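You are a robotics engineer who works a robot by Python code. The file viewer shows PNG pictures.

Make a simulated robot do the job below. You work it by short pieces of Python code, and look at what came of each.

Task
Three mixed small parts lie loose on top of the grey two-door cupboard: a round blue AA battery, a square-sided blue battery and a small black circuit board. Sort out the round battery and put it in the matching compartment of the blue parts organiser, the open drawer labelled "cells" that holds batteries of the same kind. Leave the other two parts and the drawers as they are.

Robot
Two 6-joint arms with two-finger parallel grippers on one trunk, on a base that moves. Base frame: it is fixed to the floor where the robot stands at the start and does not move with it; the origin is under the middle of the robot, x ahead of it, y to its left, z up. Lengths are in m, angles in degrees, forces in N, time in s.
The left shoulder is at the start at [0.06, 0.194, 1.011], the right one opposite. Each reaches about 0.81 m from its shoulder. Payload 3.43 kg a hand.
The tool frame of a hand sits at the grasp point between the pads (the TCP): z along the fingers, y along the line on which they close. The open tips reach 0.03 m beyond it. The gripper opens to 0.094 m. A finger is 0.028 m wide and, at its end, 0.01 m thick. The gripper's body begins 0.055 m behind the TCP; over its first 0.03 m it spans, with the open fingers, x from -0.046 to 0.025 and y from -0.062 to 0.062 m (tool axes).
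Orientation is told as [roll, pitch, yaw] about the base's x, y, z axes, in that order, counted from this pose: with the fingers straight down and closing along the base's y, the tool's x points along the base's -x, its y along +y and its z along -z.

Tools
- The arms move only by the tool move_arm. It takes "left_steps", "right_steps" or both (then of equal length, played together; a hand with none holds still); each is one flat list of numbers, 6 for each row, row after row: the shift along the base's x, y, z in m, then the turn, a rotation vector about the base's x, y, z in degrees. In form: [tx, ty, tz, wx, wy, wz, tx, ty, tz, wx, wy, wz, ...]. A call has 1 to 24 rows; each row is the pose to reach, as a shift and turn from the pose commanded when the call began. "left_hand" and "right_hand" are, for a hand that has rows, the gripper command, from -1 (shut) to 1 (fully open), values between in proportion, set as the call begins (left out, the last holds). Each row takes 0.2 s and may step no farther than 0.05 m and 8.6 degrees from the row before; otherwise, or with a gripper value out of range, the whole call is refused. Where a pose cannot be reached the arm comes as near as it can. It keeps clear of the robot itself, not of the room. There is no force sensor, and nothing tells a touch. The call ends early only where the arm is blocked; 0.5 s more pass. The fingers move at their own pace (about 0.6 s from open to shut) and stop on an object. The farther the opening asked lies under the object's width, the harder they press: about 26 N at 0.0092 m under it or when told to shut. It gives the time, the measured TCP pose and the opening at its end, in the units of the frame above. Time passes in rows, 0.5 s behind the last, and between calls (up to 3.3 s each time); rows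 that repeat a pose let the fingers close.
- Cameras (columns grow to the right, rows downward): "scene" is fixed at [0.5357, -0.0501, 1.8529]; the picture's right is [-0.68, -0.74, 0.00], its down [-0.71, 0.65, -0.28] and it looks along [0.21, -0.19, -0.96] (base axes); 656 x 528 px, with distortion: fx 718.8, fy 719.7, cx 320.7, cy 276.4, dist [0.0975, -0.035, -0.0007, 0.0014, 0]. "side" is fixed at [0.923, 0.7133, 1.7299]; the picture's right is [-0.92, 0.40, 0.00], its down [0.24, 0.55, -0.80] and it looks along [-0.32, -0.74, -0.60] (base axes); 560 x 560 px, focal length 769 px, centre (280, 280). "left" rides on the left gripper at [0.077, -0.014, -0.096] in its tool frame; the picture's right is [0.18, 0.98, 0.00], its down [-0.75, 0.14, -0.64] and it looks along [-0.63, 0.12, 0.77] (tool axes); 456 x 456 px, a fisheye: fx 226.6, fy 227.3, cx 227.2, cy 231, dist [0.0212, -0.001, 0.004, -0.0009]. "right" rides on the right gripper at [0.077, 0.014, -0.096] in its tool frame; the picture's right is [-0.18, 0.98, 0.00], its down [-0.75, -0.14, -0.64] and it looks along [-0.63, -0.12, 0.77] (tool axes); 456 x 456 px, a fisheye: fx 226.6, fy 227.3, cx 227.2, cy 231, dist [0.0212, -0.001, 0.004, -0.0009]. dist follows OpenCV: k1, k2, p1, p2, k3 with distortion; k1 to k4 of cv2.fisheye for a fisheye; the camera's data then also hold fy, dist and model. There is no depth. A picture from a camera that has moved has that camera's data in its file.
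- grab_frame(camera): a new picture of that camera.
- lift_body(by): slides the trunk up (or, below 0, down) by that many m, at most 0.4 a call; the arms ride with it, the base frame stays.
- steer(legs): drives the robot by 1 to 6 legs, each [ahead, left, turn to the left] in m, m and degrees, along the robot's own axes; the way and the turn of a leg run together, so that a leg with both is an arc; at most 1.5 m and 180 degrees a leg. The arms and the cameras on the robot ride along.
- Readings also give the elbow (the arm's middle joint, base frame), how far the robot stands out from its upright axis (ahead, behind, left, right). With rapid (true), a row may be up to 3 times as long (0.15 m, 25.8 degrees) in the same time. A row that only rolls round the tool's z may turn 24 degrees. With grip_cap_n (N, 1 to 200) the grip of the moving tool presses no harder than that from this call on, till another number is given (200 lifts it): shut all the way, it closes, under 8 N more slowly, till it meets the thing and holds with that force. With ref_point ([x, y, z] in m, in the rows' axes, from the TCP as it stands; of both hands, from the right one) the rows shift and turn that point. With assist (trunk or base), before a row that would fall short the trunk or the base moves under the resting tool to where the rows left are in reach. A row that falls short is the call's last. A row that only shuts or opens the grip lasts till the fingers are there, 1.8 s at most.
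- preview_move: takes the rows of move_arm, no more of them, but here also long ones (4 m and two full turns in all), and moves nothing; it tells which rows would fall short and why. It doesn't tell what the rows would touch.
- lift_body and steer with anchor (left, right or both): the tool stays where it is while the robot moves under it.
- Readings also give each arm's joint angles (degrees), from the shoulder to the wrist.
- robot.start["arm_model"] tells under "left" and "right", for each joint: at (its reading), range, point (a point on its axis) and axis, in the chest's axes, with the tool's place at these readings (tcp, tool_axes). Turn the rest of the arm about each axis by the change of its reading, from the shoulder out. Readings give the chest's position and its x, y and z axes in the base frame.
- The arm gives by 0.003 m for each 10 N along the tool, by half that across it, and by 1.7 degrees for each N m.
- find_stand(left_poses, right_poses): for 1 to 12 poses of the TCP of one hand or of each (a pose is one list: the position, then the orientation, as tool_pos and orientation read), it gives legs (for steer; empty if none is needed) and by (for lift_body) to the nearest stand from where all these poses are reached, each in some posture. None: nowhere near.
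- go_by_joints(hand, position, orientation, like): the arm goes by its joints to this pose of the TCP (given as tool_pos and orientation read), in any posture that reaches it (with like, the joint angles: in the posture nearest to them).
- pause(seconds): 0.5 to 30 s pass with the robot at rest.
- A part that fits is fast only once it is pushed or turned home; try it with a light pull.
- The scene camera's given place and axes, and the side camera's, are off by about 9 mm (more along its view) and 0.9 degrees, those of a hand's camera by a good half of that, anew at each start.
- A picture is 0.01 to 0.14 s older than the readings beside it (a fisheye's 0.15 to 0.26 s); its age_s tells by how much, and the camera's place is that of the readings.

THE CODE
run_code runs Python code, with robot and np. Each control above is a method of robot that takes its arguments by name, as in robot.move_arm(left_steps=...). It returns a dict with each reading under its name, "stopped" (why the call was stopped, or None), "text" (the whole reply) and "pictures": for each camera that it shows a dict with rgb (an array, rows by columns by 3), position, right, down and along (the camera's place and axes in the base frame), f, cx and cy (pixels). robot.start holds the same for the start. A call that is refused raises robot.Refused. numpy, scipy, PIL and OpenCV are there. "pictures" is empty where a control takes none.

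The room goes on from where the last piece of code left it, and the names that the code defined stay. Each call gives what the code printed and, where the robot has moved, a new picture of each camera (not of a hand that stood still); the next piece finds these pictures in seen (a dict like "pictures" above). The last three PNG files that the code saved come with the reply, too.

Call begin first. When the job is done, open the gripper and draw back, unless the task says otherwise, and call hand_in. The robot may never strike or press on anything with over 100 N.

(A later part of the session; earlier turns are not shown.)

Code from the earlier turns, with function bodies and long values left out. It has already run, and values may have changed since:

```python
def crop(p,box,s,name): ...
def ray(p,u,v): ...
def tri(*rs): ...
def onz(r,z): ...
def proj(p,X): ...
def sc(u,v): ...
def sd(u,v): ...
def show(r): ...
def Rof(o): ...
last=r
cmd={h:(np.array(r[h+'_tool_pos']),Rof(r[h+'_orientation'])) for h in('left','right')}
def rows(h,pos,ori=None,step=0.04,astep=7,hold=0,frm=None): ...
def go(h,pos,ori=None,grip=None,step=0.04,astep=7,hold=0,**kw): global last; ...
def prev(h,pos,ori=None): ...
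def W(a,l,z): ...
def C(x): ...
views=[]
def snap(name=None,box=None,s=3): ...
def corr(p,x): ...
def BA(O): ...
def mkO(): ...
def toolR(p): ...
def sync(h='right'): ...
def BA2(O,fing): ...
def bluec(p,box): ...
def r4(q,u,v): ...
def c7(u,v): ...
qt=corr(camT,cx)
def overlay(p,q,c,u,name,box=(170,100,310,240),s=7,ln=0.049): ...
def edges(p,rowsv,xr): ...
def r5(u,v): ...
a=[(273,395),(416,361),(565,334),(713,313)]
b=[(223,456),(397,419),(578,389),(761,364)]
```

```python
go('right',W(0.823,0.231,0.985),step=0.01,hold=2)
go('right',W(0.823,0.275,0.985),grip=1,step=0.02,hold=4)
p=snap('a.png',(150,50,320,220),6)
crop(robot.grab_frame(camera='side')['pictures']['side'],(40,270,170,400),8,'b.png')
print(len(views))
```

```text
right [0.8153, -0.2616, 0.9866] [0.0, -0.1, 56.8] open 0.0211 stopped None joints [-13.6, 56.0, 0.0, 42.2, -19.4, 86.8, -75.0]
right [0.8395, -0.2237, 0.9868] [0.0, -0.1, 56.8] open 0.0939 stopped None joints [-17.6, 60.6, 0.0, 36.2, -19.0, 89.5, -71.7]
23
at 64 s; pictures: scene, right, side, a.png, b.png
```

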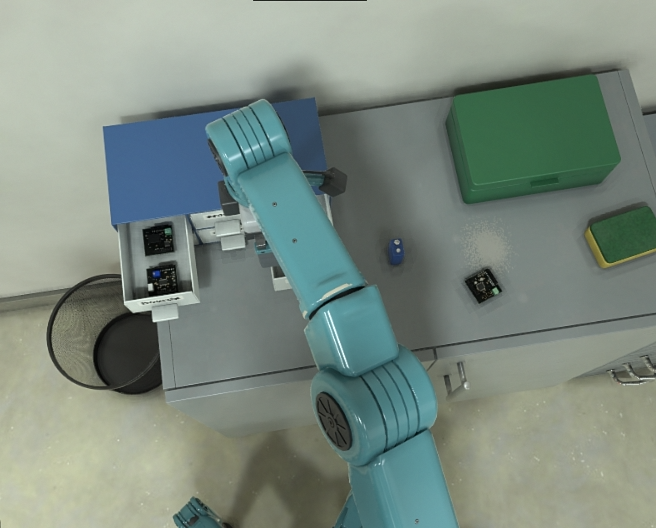

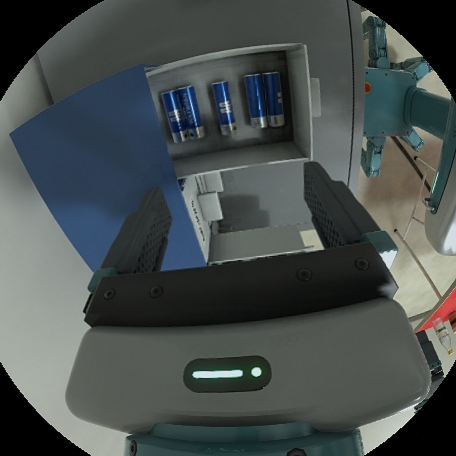

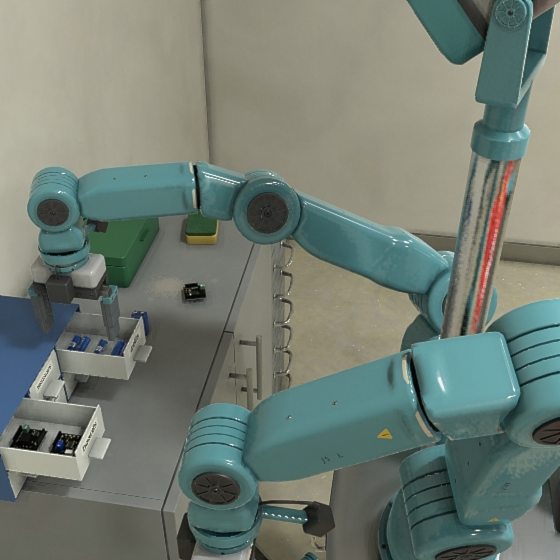

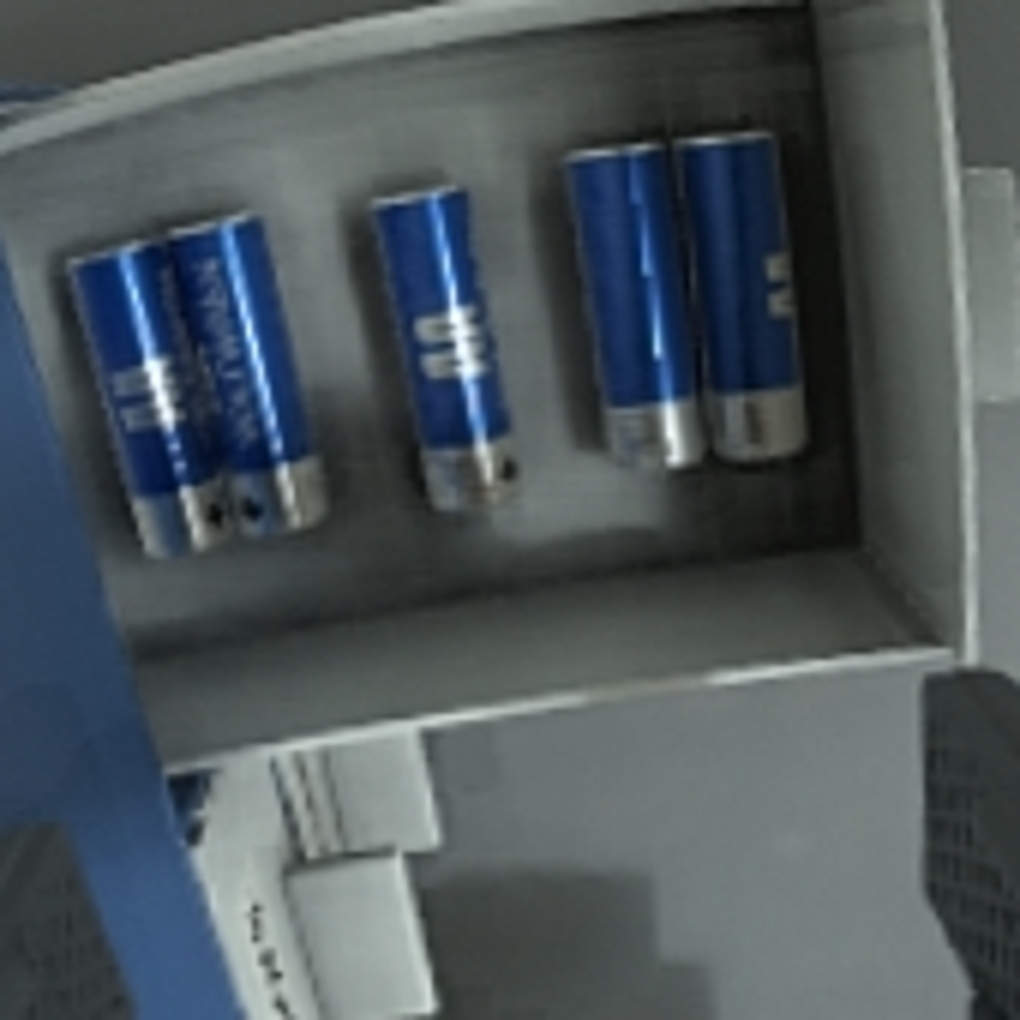

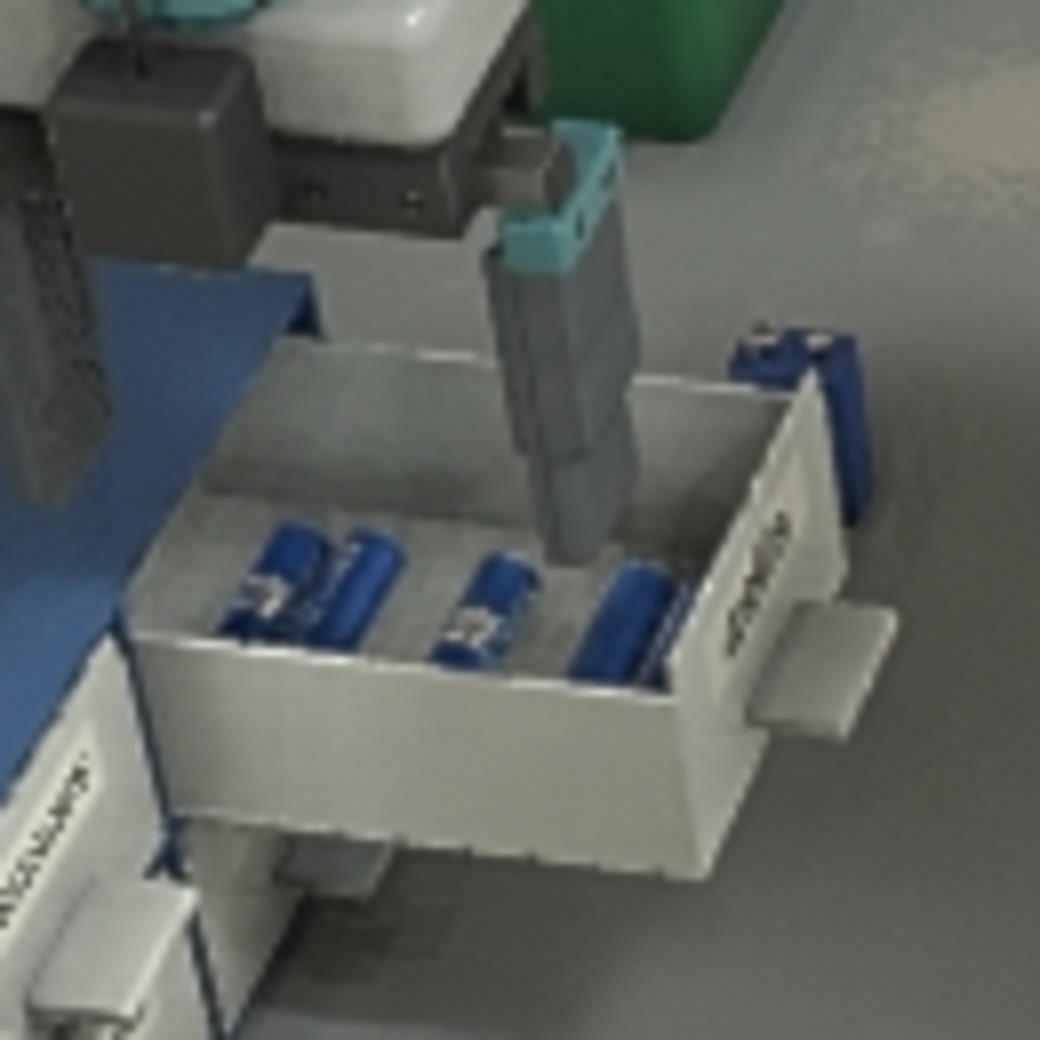

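```python
def r6(u,v): return ray(qt,150+u/6-.5,50+v/6-.5)
zt=0.112
for nm,a,b in [('b1',(118,256),(185,548)),('b2',(215,224),(277,527)),('new',(419,196),(473,506)),('b3',(614,152),(655,466)),('b4',(724,138),(758,458))]:
    print(nm,onz(r6(*a),zt),onz(r6(*b),zt))
# organiser top front corner, tool frame of the release pose
def rs(u,v,dz): 
    o,d=r5(u,v);return o-np.array([0,0,dz]),d
print('org corner',tri(rs(160,335,0.072),rs(48,410,0.027)))
for z in (-0.016,-0.020,-0.024):
    print(z,[onz(rs(*uv,0.072),z) for uv in[(160,335),(255,660),(290,770)]],[onz(rs(*uv,0.027),z) for uv in[(48,410),(180,770),(245,945)]])
print('step',[onz(r5(*uv),z) for z in(0.0,0.005,0.01) for uv in[(745,648),(597,655)]])
print('tip',[onz(r5(*uv),0.029) for uv in[(592,550),(655,543),(680,570),(412,580),(365,585),(343,602)]])
crop(views[21],(180,150,290,260),9,'a.png')
```

```text
b1 [ 0.0678 -0.0445  0.112 ] [ 0.0195 -0.0468  0.112 ]
b2 [ 0.0688 -0.0291  0.112 ] [ 0.0196 -0.0314  0.112 ]
new [0.0662 0.0009 0.112 ] [ 0.0168 -0.0003  0.112 ]
b3 [0.068  0.0298 0.112 ] [0.0186 0.0288 0.112 ]
b4 [0.0682 0.046  0.112 ] [0.0178 0.0451 0.112 ]
org corner (array([ 0.047 , -0.0461, -0.0052]), [0.0014066022207893274, 0.0014066022207892986])
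-0.016 [array([ 0.0474, -0.0422, -0.016 ]), array([-0.0066, -0.0437, -0.016 ]), array([-0.0284, -0.0442, -0.016 ])] [array([ 0.0506, -0.0416, -0.016 ]), array([ 0.0036, -0.0423, -0.016 ]), array([-0.0263, -0.0437, -0.016 ])]
-0.02 [array([ 0.0481, -0.0409, -0.02  ]), array([-0.0045, -0.0423, -0.02  ]), array([-0.0258, -0.0428, -0.02  ])] [array([ 0.0514, -0.0397, -0.02  ]), array([ 0.0061, -0.0405, -0.02  ]), array([-0.0227, -0.0418, -0.02  ])]
-0.024 [array([ 0.0488, -0.0395, -0.024 ]), array([-0.0025, -0.041 , -0.024 ]), array([-0.0232, -0.0414, -0.024 ])] [array([ 0.0522, -0.0379, -0.024 ]), array([ 0.0086, -0.0386, -0.024 ]), array([-0.0192, -0.0399, -0.024 ])]
step [array([0.0144, 0.025 , 0.    ]), array([0.016 , 0.0099, 0.    ]), array([0.0114, 0.0258, 0.005 ]), array([0.0132, 0.0099, 0.005 ]), array([0.0085, 0.0266, 0.01  ]), array([0.0103, 0.0099, 0.01  ])]
tip [array([0.0144, 0.0113, 0.029 ]), array([0.0141, 0.0192, 0.029 ]), array([0.0099, 0.022 , 0.029 ]), array([ 0.0144, -0.0115,  0.029 ]), array([ 0.0149, -0.0175,  0.029 ]), array([ 0.0131, -0.0208,  0.029 ])]
at 64 s; pictures: a.png
```

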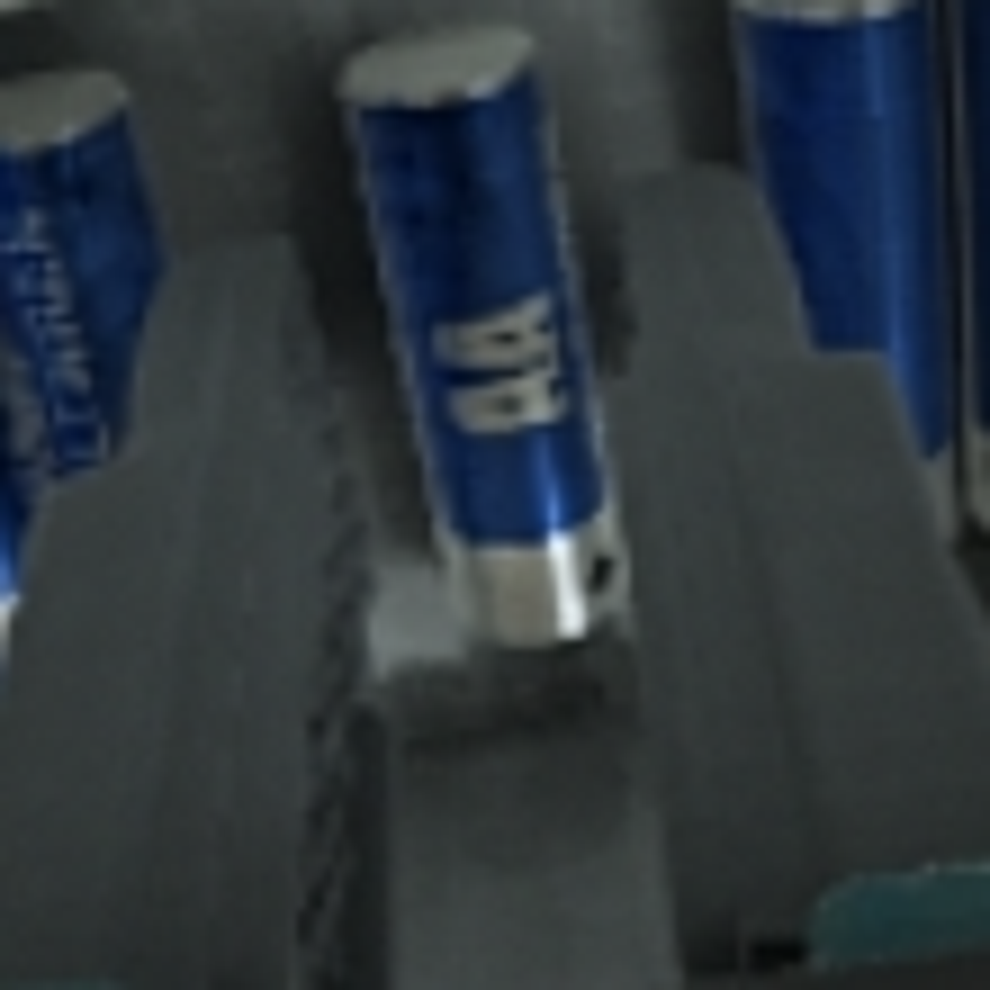

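```python
for a,b,z0 in(((492,528),(494,487),0.024),((540,872),(548,805),0.017)):
    h=onz(r5(*a),z0);o,d=r5(*b);print(h,o+d*(h[0]-o[0])/d[0])
def gv(w): return 2*w/0.094-1
go('right',W(0.823,0.230,0.985),grip=gv(0.035),step=0.02,hold=2)
go('right',W(0.823,0.230,0.918),step=0.008,hold=2)
go('right',W(0.823,0.230,0.918),grip=gv(0.048),hold=3)
p=snap('a.png',(130,80,330,280),5)
crop(robot.grab_frame(camera='side')['pictures']['side'],(40,270,170,400),8,'b.png')
print(C(np.array(last['right_tool_pos'])))
```

```text
[0.0216 0.0001 0.024 ] [0.0216 0.0004 0.0374]
[-0.0257 -0.002   0.017 ] [-0.0257 -0.0003  0.0317]
right [0.8152, -0.2596, 0.986] [0.1, -0.2, 56.6] open 0.0584 stopped None joints [-13.5, 55.8, 0.0, 42.5, -19.3, 86.7, -74.7]
right [0.8139, -0.2603, 0.9193] [0.1, -0.2, 56.6] open 0.0346 stopped None joints [-11.1, 56.7, 0.0, 53.5, -20.2, 74.7, -72.9]
right [0.814, -0.2603, 0.9193] [0.0, -0.3, 56.8] open 0.0477 stopped None joints [-11.1, 56.7, 0.0, 53.5, -20.2, 74.8, -72.9]
[0.8229 0.2308 0.9193]
at 69 s; pictures: scene, right, side, a.png, b.png
```

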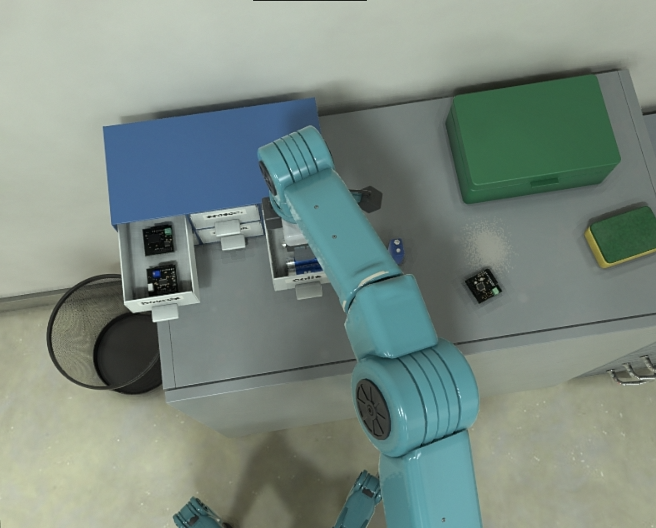

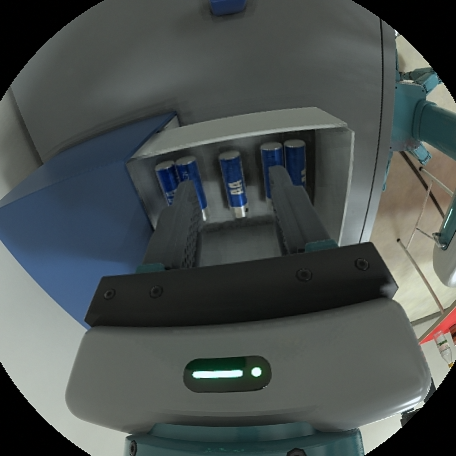

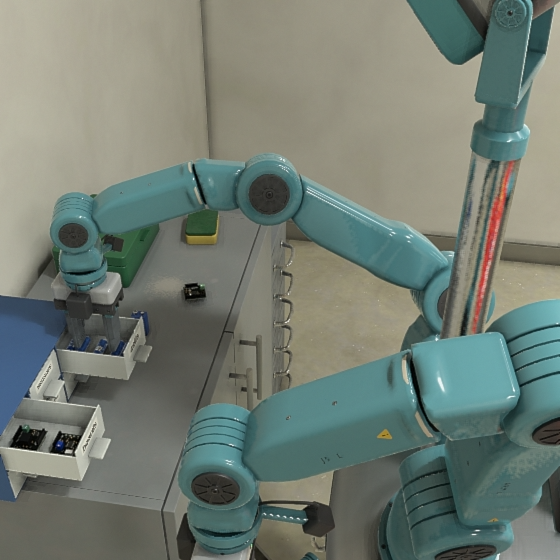

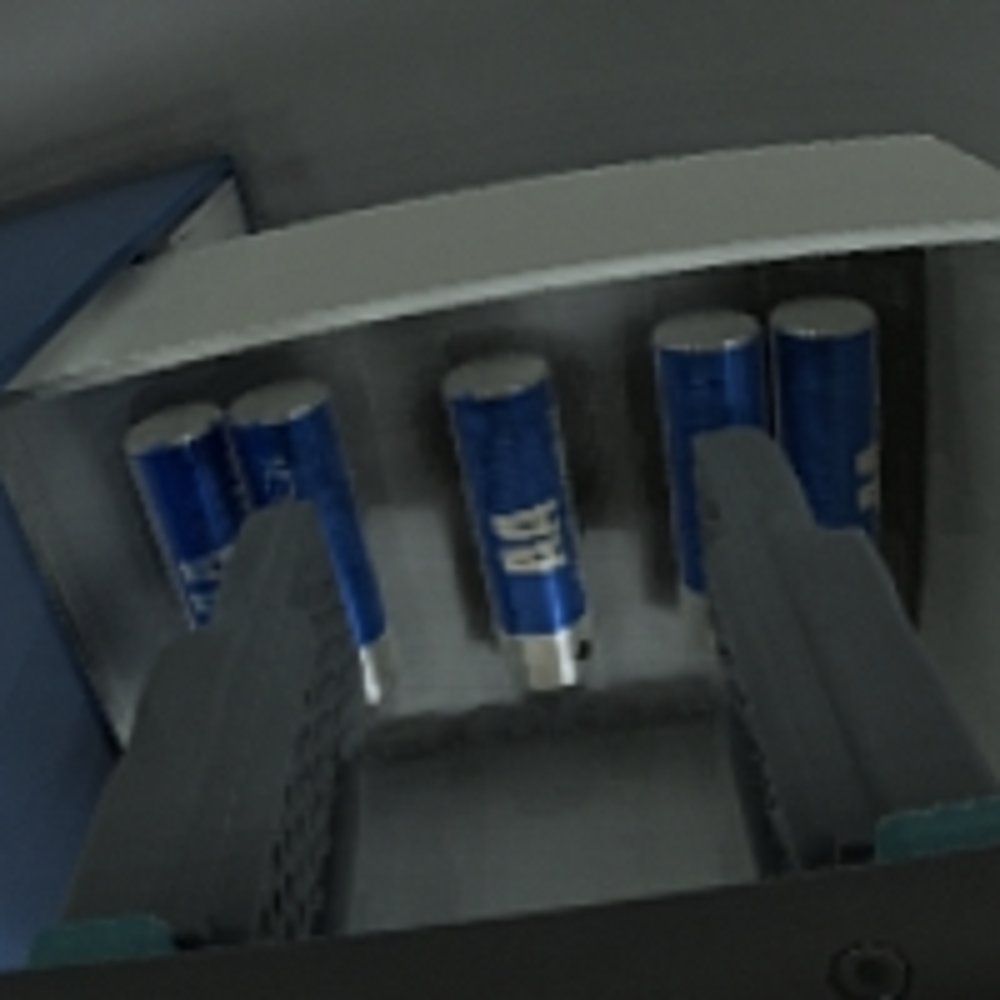

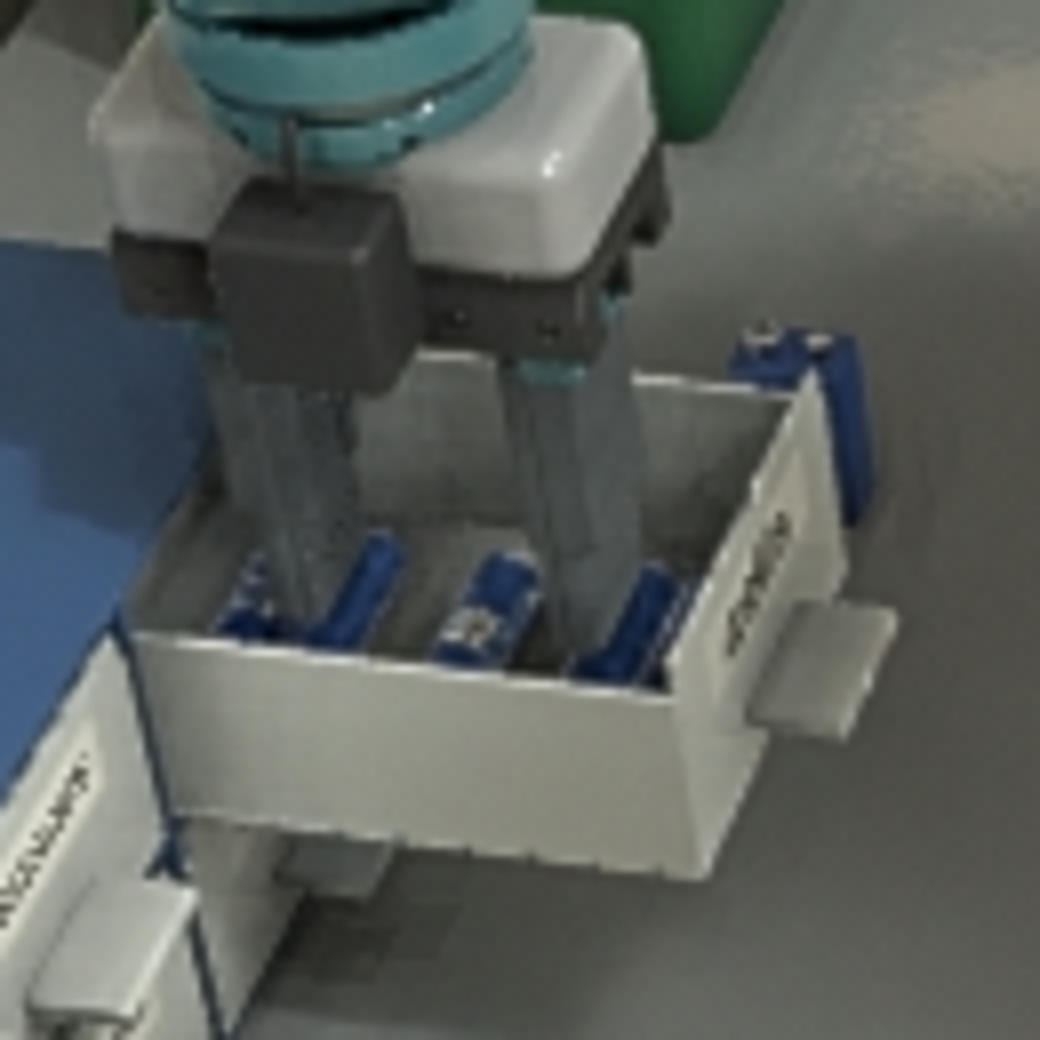

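```python
def r5b(u,v): return ray(qt,130+u/5-.5,80+v/5-.5)
print([onz(r5b(*uv),0.043)[:2] for uv in [(174,427),(279,402),(496,378),(706,330),(824,317)]])
print('tips',[onz(r5b(*uv),0.029)[:2] for uv in [(310,503),(695,437)]])
for z in(-0.015,-0.010,-0.005): print(z,onz(r5b(0,400),z),onz(r5b(118,755),z))
```

```text
[array([ 0.023 , -0.0444]), array([ 0.0232, -0.0289]), array([0.0207, 0.0005]), array([0.023 , 0.0289]), array([0.0228, 0.0449])]
tips [array([ 0.0139, -0.025 ]), array([0.0142, 0.0243])]
-0.015 [ 0.0497 -0.0367 -0.015 ] [ 0.0112 -0.0404 -0.015 ]
-0.01 [ 0.0483 -0.0394 -0.01  ] [ 0.0076 -0.0433 -0.01  ]
-0.005 [ 0.0469 -0.0421 -0.005 ] [ 0.004  -0.0462 -0.005 ]
at 69 s; pictures: none, as the robot has not moved
```

```python
def stroke(w0,w1,zc,a=0.823,nm='a.png'):
    go('right',W(a,0.230,0.918),grip=gv(w0),hold=2)
    go('right',W(a,0.230,zc),step=0.002,hold=2)
    go('right',W(a,0.230,zc),grip=gv(w1),hold=3)
    snap('b.png',(130,80,330,280),5)
    go('right',W(a,0.230,0.918),step=0.002,hold=2)
    return snap(nm,(130,80,330,280),5)
p=stroke(0.052,0.038,0.9108)
```

```text
right [0.814, -0.2603, 0.9194] [0.0, -0.3, 56.8] open 0.0517 stopped None joints [-11.1, 56.7, 0.0, 53.5, -20.2, 74.7, -72.9]
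right [0.8137, -0.2616, 0.9129] [-0.1, -0.2, 56.6] open 0.0517 stopped None joints [-10.9, 57.1, 0.0, 54.1, -20.4, 73.6, -72.7]
right [0.8137, -0.2615, 0.913] [-0.3, -0.1, 56.6] open 0.0379 stopped None joints [-11.0, 56.9, 0.0, 54.5, -20.6, 73.3, -72.5]
right [0.8131, -0.2612, 0.9191] [-0.1, -0.1, 56.7] open 0.0379 stopped None joints [-11.2, 56.6, 0.0, 53.8, -20.3, 74.4, -72.7]
at 74 s; pictures: scene, right, side, b.png, a.png
```

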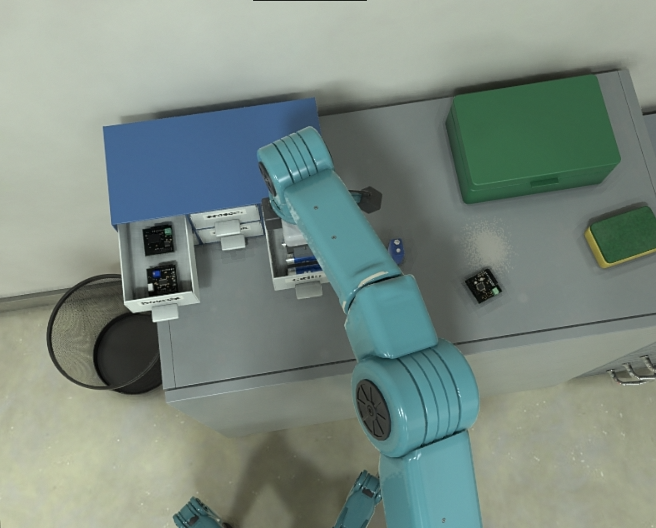

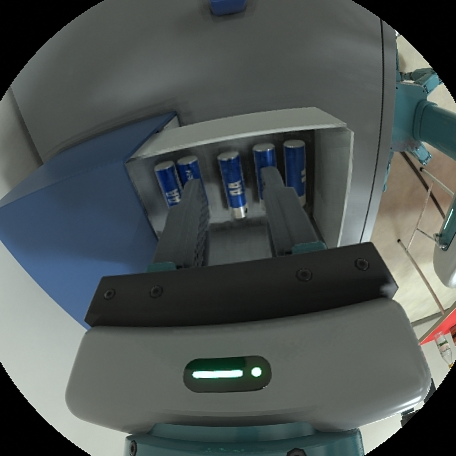

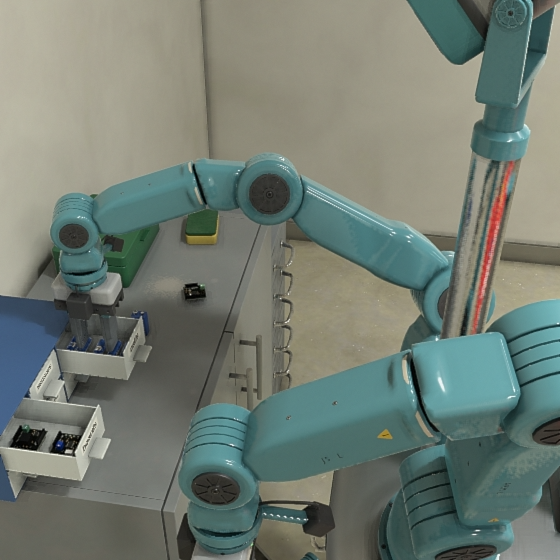

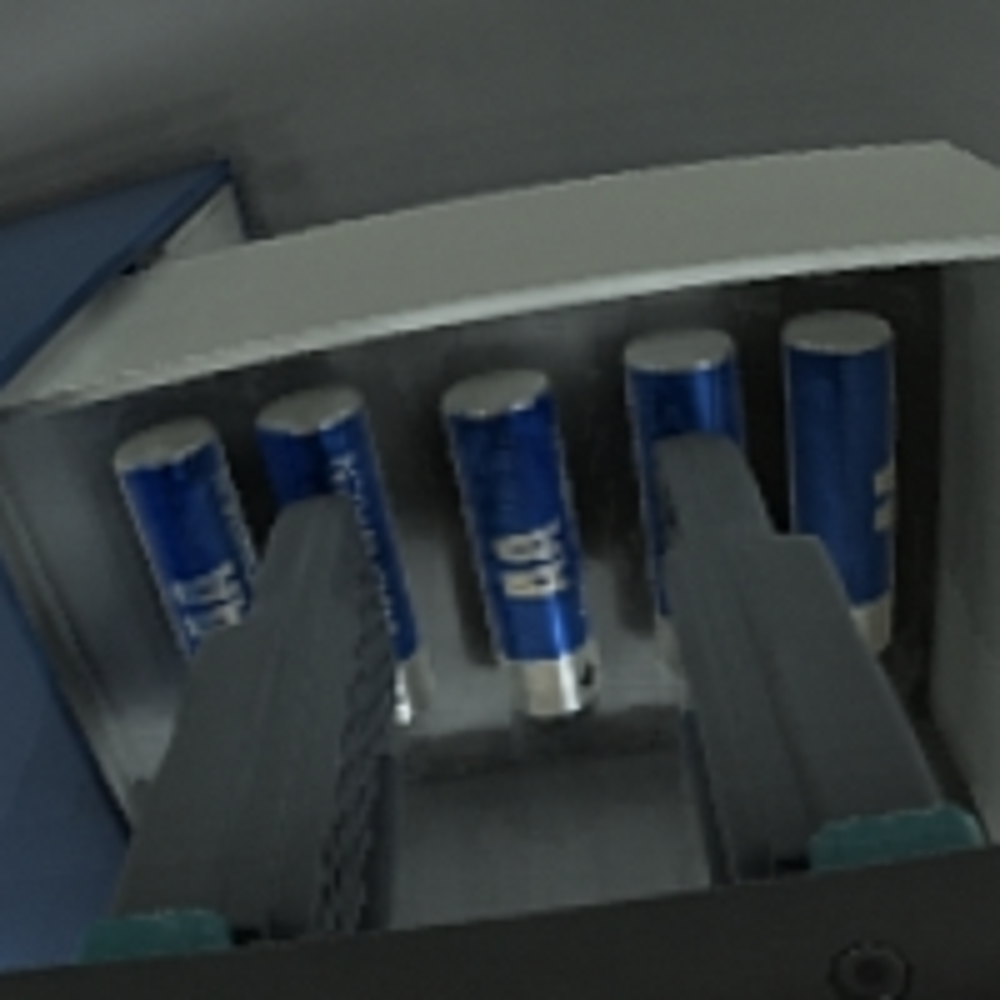

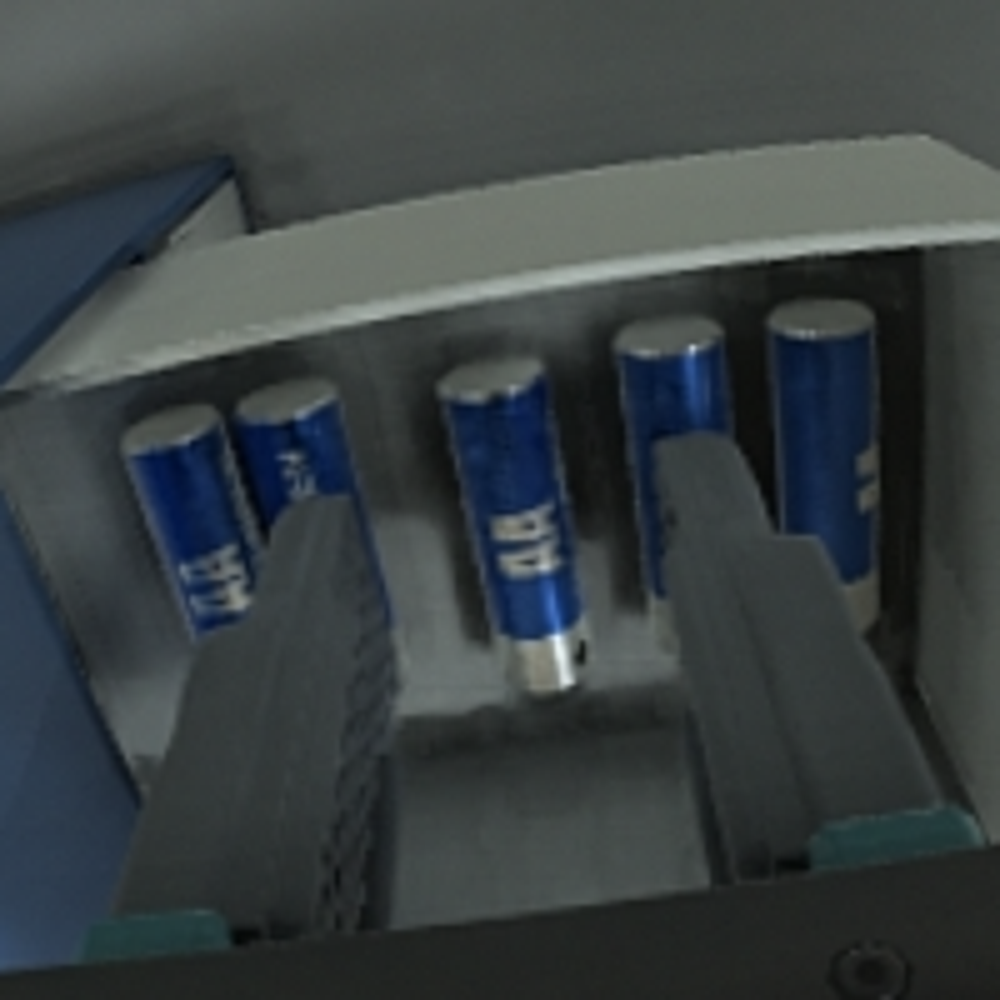

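```python
print([onz(r5b(*uv),0.043)[:2] for uv in [(172,428),(287,400),(491,380),(669,335),(822,318)]])
def stroke(w0,w1,zc,a=0.823):
    go('right',W(a,0.230,0.918),grip=gv(w0),hold=2)
    go('right',W(a,0.230,zc),step=0.002,hold=2)
    snap('c.png',(130,80,330,280),5)
    go('right',W(a,0.230,zc),grip=gv(w1),hold=3)
    snap('b.png',(130,80,330,280),5)
    go('right',W(a,0.230,zc+0.003),step=0.0003,hold=1)
    go('right',W(0.823,0.230,0.918),step=0.002,hold=3)
    return snap('a.png',(130,80,330,280),5)
p=stroke(0.047,0.034,0.9111,a=0.825)
```

```text
[array([ 0.0229, -0.0447]), array([ 0.0233, -0.0277]), array([ 0.0206, -0.0002]), array([0.023 , 0.0239]), array([0.0227, 0.0446])]
right [0.8159, -0.2624, 0.9193] [-0.1, -0.1, 56.7] open 0.0469 stopped None joints [-11.1, 57.1, 0.0, 52.8, -20.3, 74.9, -73.0]
right [0.8161, -0.2623, 0.9128] [0.0, -0.2, 56.7] open 0.0469 stopped None joints [-11.0, 57.6, 0.0, 53.2, -20.4, 74.1, -72.8]
right [0.8159, -0.2621, 0.913] [0.1, -0.1, 56.7] open 0.034 stopped None joints [-11.0, 57.7, 0.0, 53.0, -20.4, 74.3, -72.8]
right [0.8167, -0.2637, 0.9154] [0.1, -0.1, 56.7] open 0.034 stopped None joints [-11.0, 57.8, 0.0, 52.2, -20.4, 74.9, -73.1]
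right [0.8149, -0.26, 0.9195] [0.1, -0.1, 56.7] open 0.034 stopped None joints [-11.2, 57.0, 0.0, 53.4, -20.4, 74.7, -72.7]
at 81 s; pictures: scene, right, side, c.png, b.png, a.png
```

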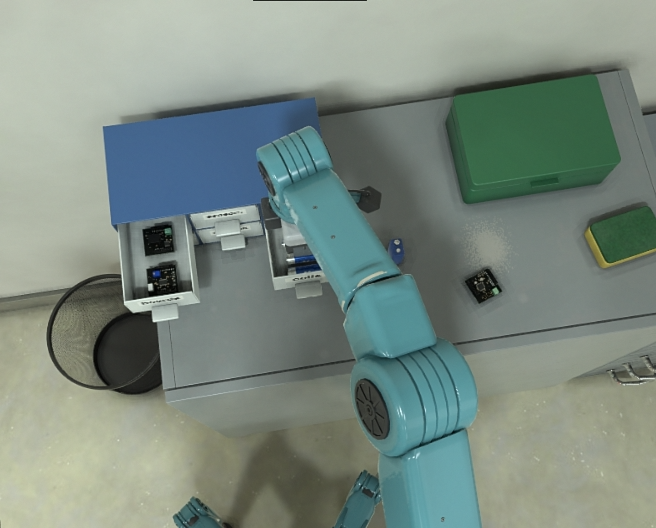

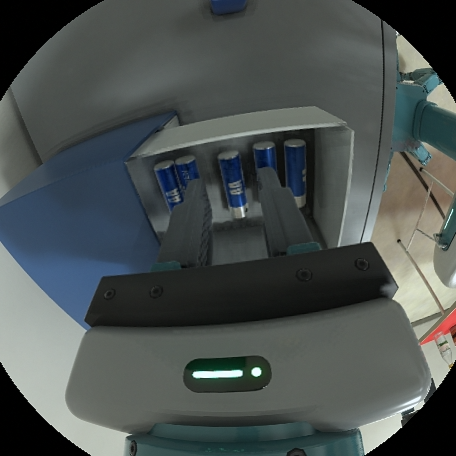

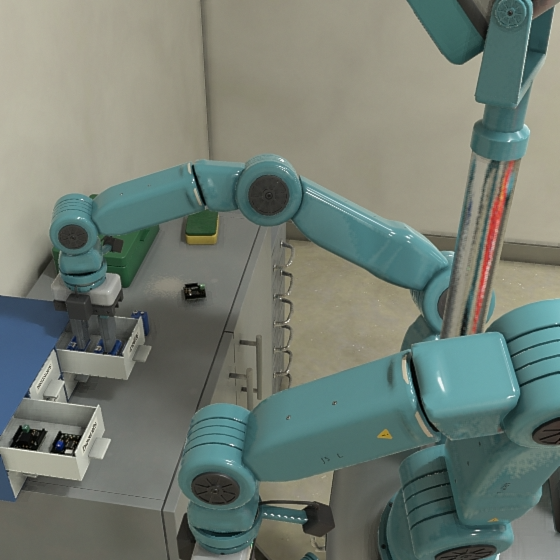

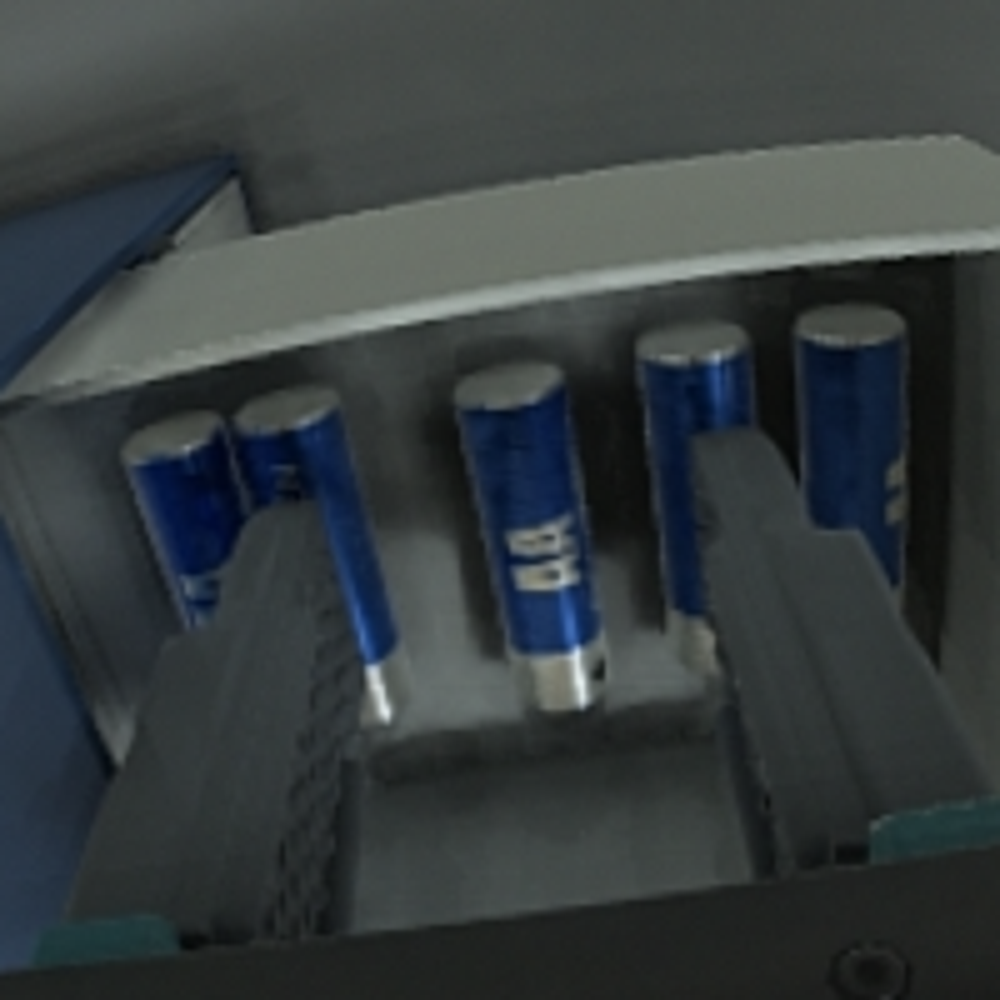

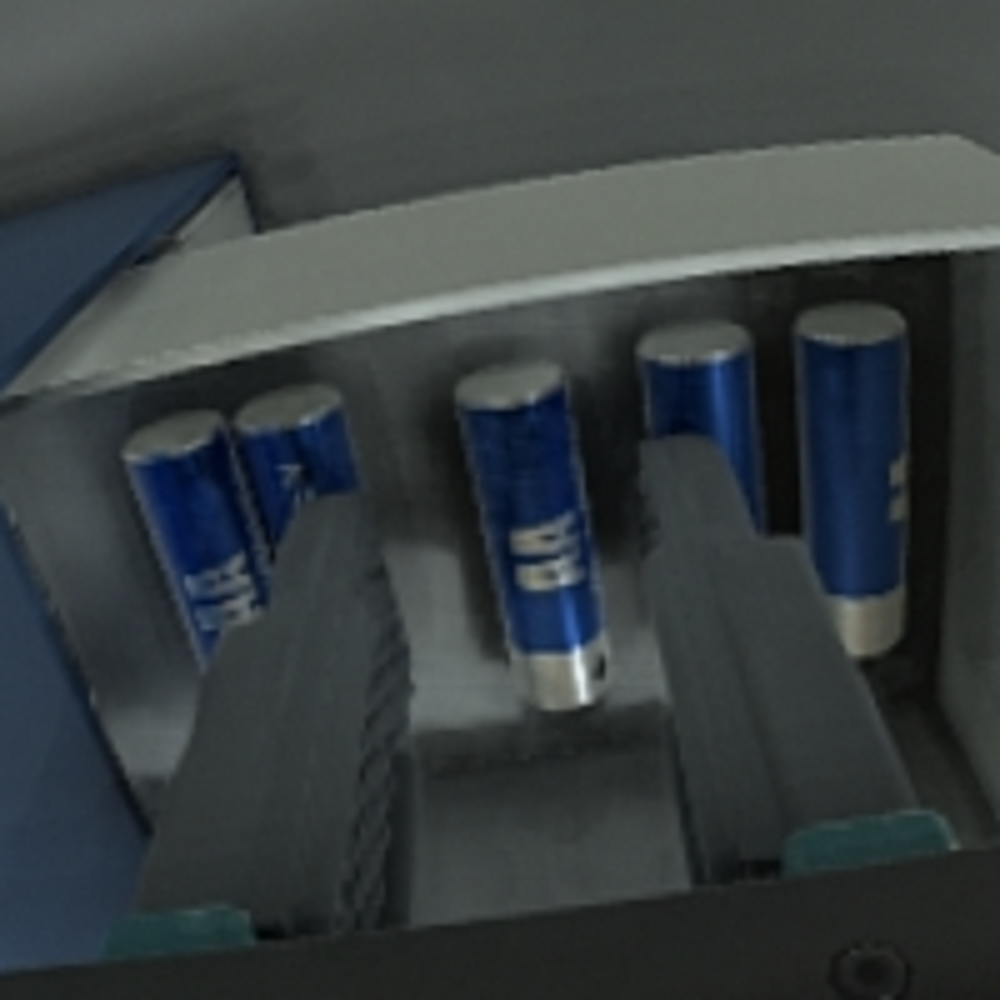

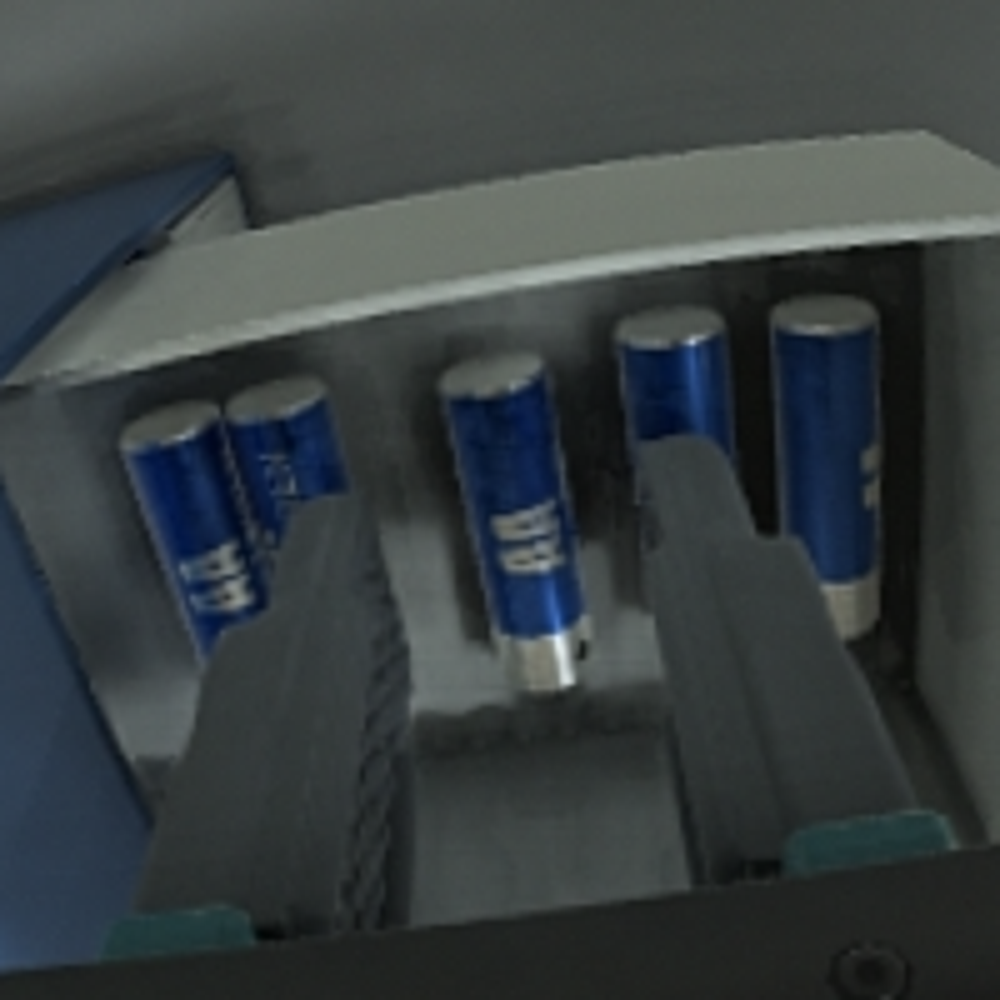

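```python
print([onz(r5b(*uv),0.043)[:2] for uv in [(172,425),(277,400),(492,377),(671,328),(825,315)]])
p=stroke(0.048,0.034,0.9096,a=0.8255)
```

```text
[array([ 0.0234, -0.0445]), array([ 0.0236, -0.0291]), array([ 0.021, -0.   ]), array([0.0239, 0.0243]), array([0.0231, 0.0451])]
right [0.8154, -0.2619, 0.9186] [0.1, -0.1, 56.7] open 0.0479 stopped None joints [-11.2, 57.5, 0.0, 52.3, -20.3, 75.2, -73.0]
right [0.8163, -0.2623, 0.9122] [0.0, 0.0, 56.6] open 0.0477 stopped None joints [-11.0, 57.9, 0.0, 52.7, -20.4, 74.4, -72.9]
right [0.8166, -0.2626, 0.9124] [0.1, 0.0, 56.6] open 0.0341 stopped None joints [-11.0, 58.0, 0.0, 52.3, -20.4, 74.8, -72.9]
right [0.8156, -0.2624, 0.9137] [0.0, 0.0, 56.6] open 0.034 stopped None joints [-11.0, 57.6, 0.0, 52.8, -20.4, 74.5, -72.8]
right [0.8157, -0.2598, 0.9188] [0.0, 0.0, 56.6] open 0.034 stopped None joints [-11.3, 56.9, 0.0, 53.4, -20.4, 74.8, -72.7]
at 89 s; pictures: scene, side, c.png, b.png, a.png
```

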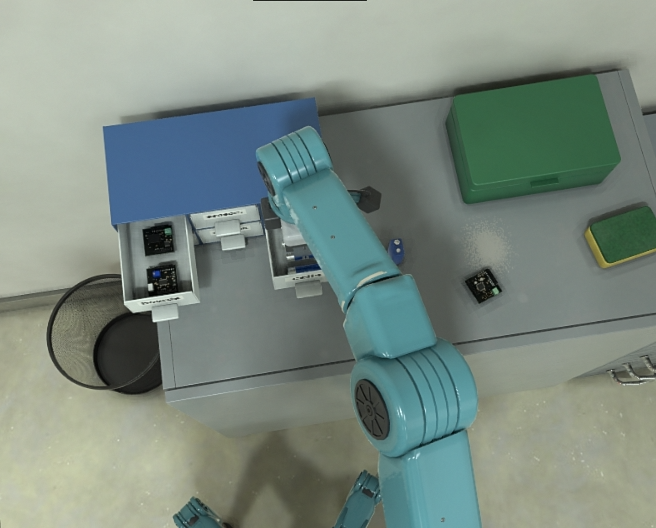

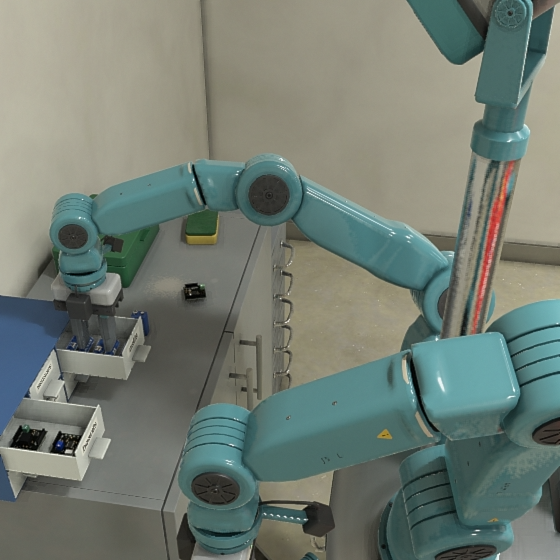

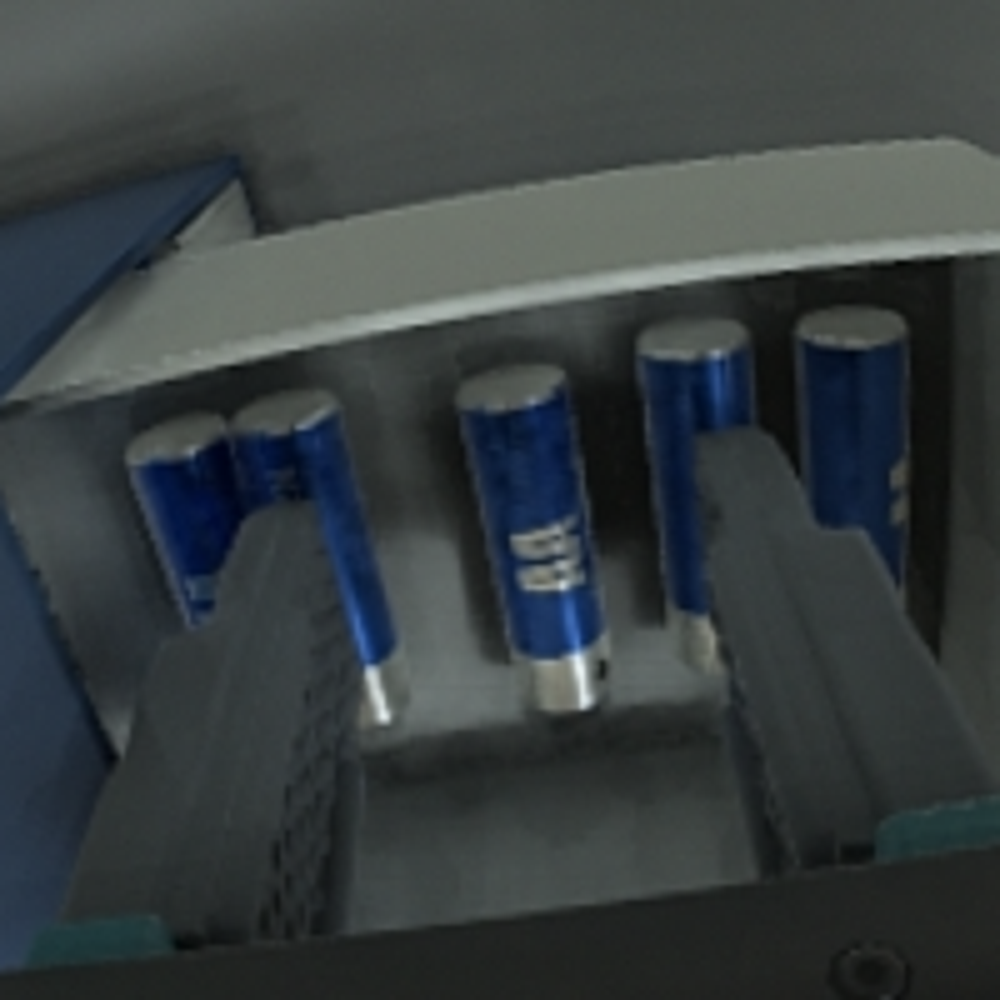

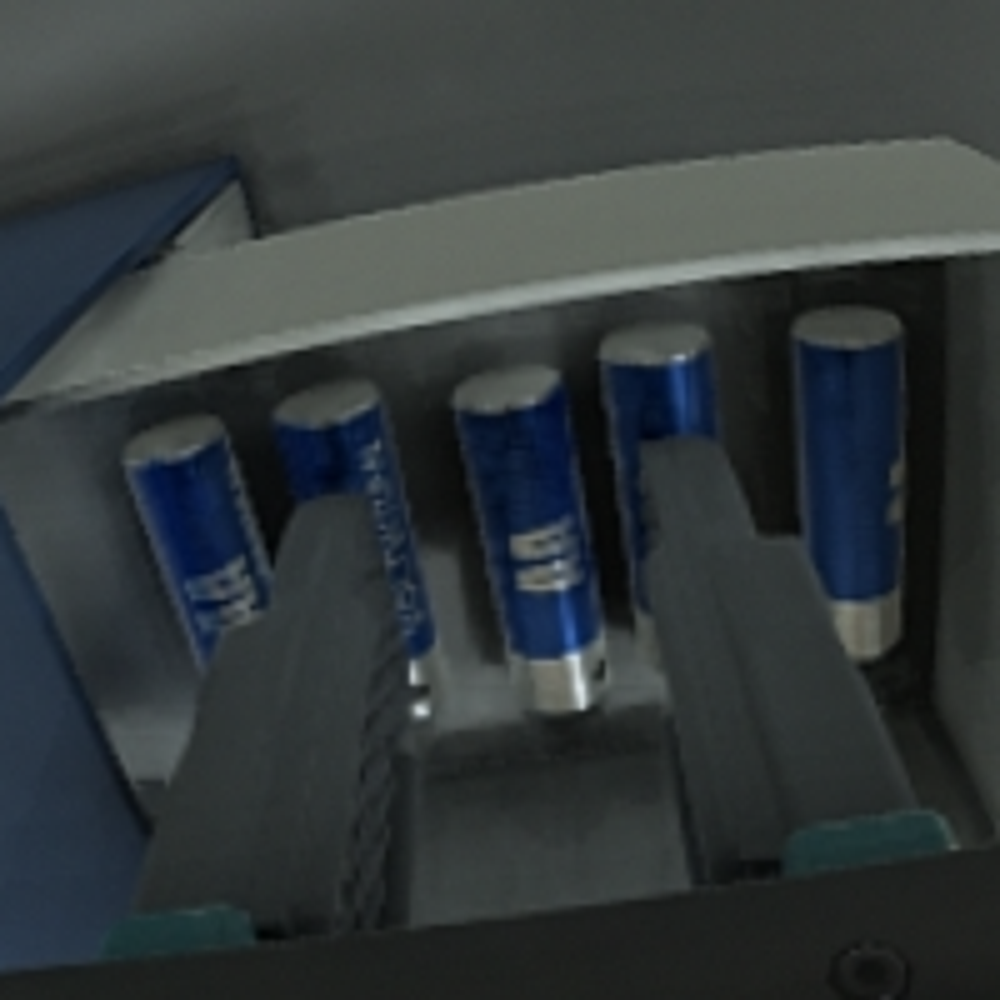

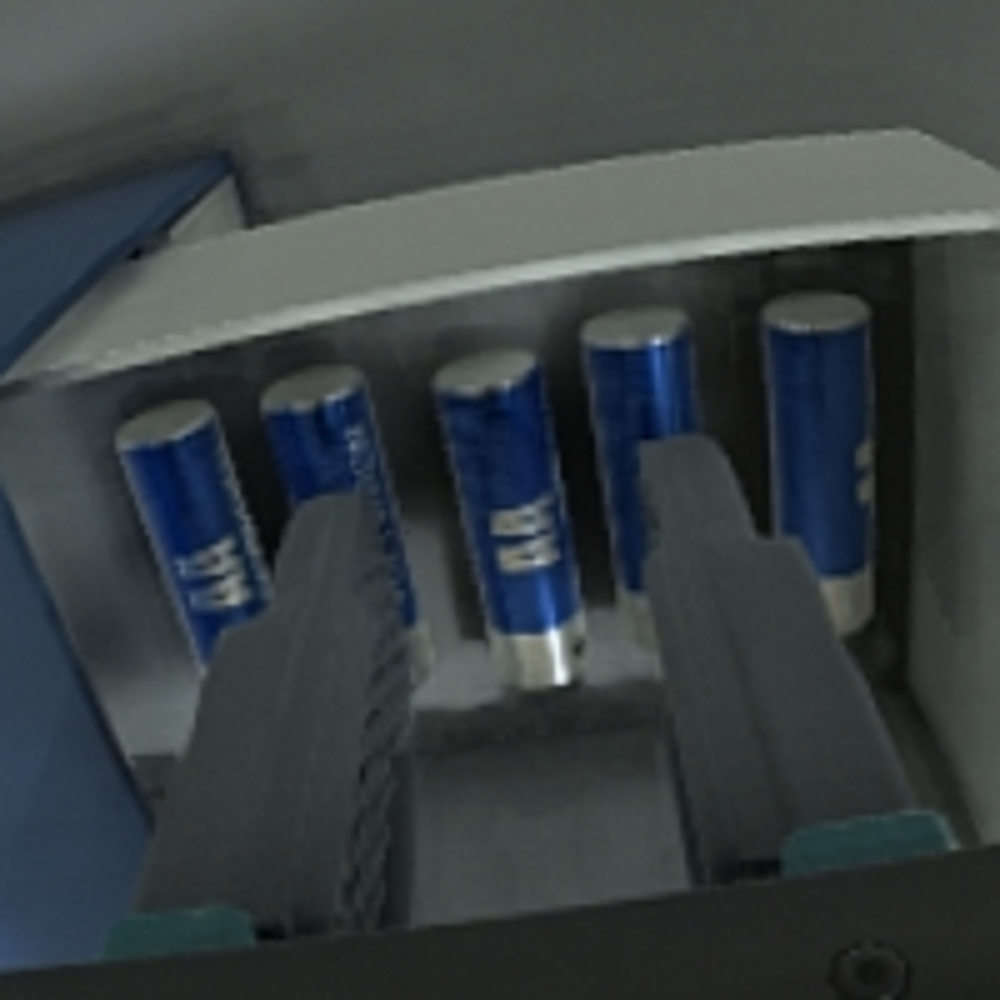

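```python
robot.pause(seconds=2)
p=snap('a.png',(130,80,330,280),5)
print([onz(r5b(*uv),0.043)[:2] for uv in [(166,424),(313,388),(487,374),(636,329),(816,313)]])
```

```text
[array([ 0.0237, -0.0453]), array([ 0.0242, -0.0238]), array([ 0.0215, -0.0006]), array([0.0245, 0.0197]), array([0.0235, 0.0438])]
at 91 s; pictures: scene, side, a.png
```

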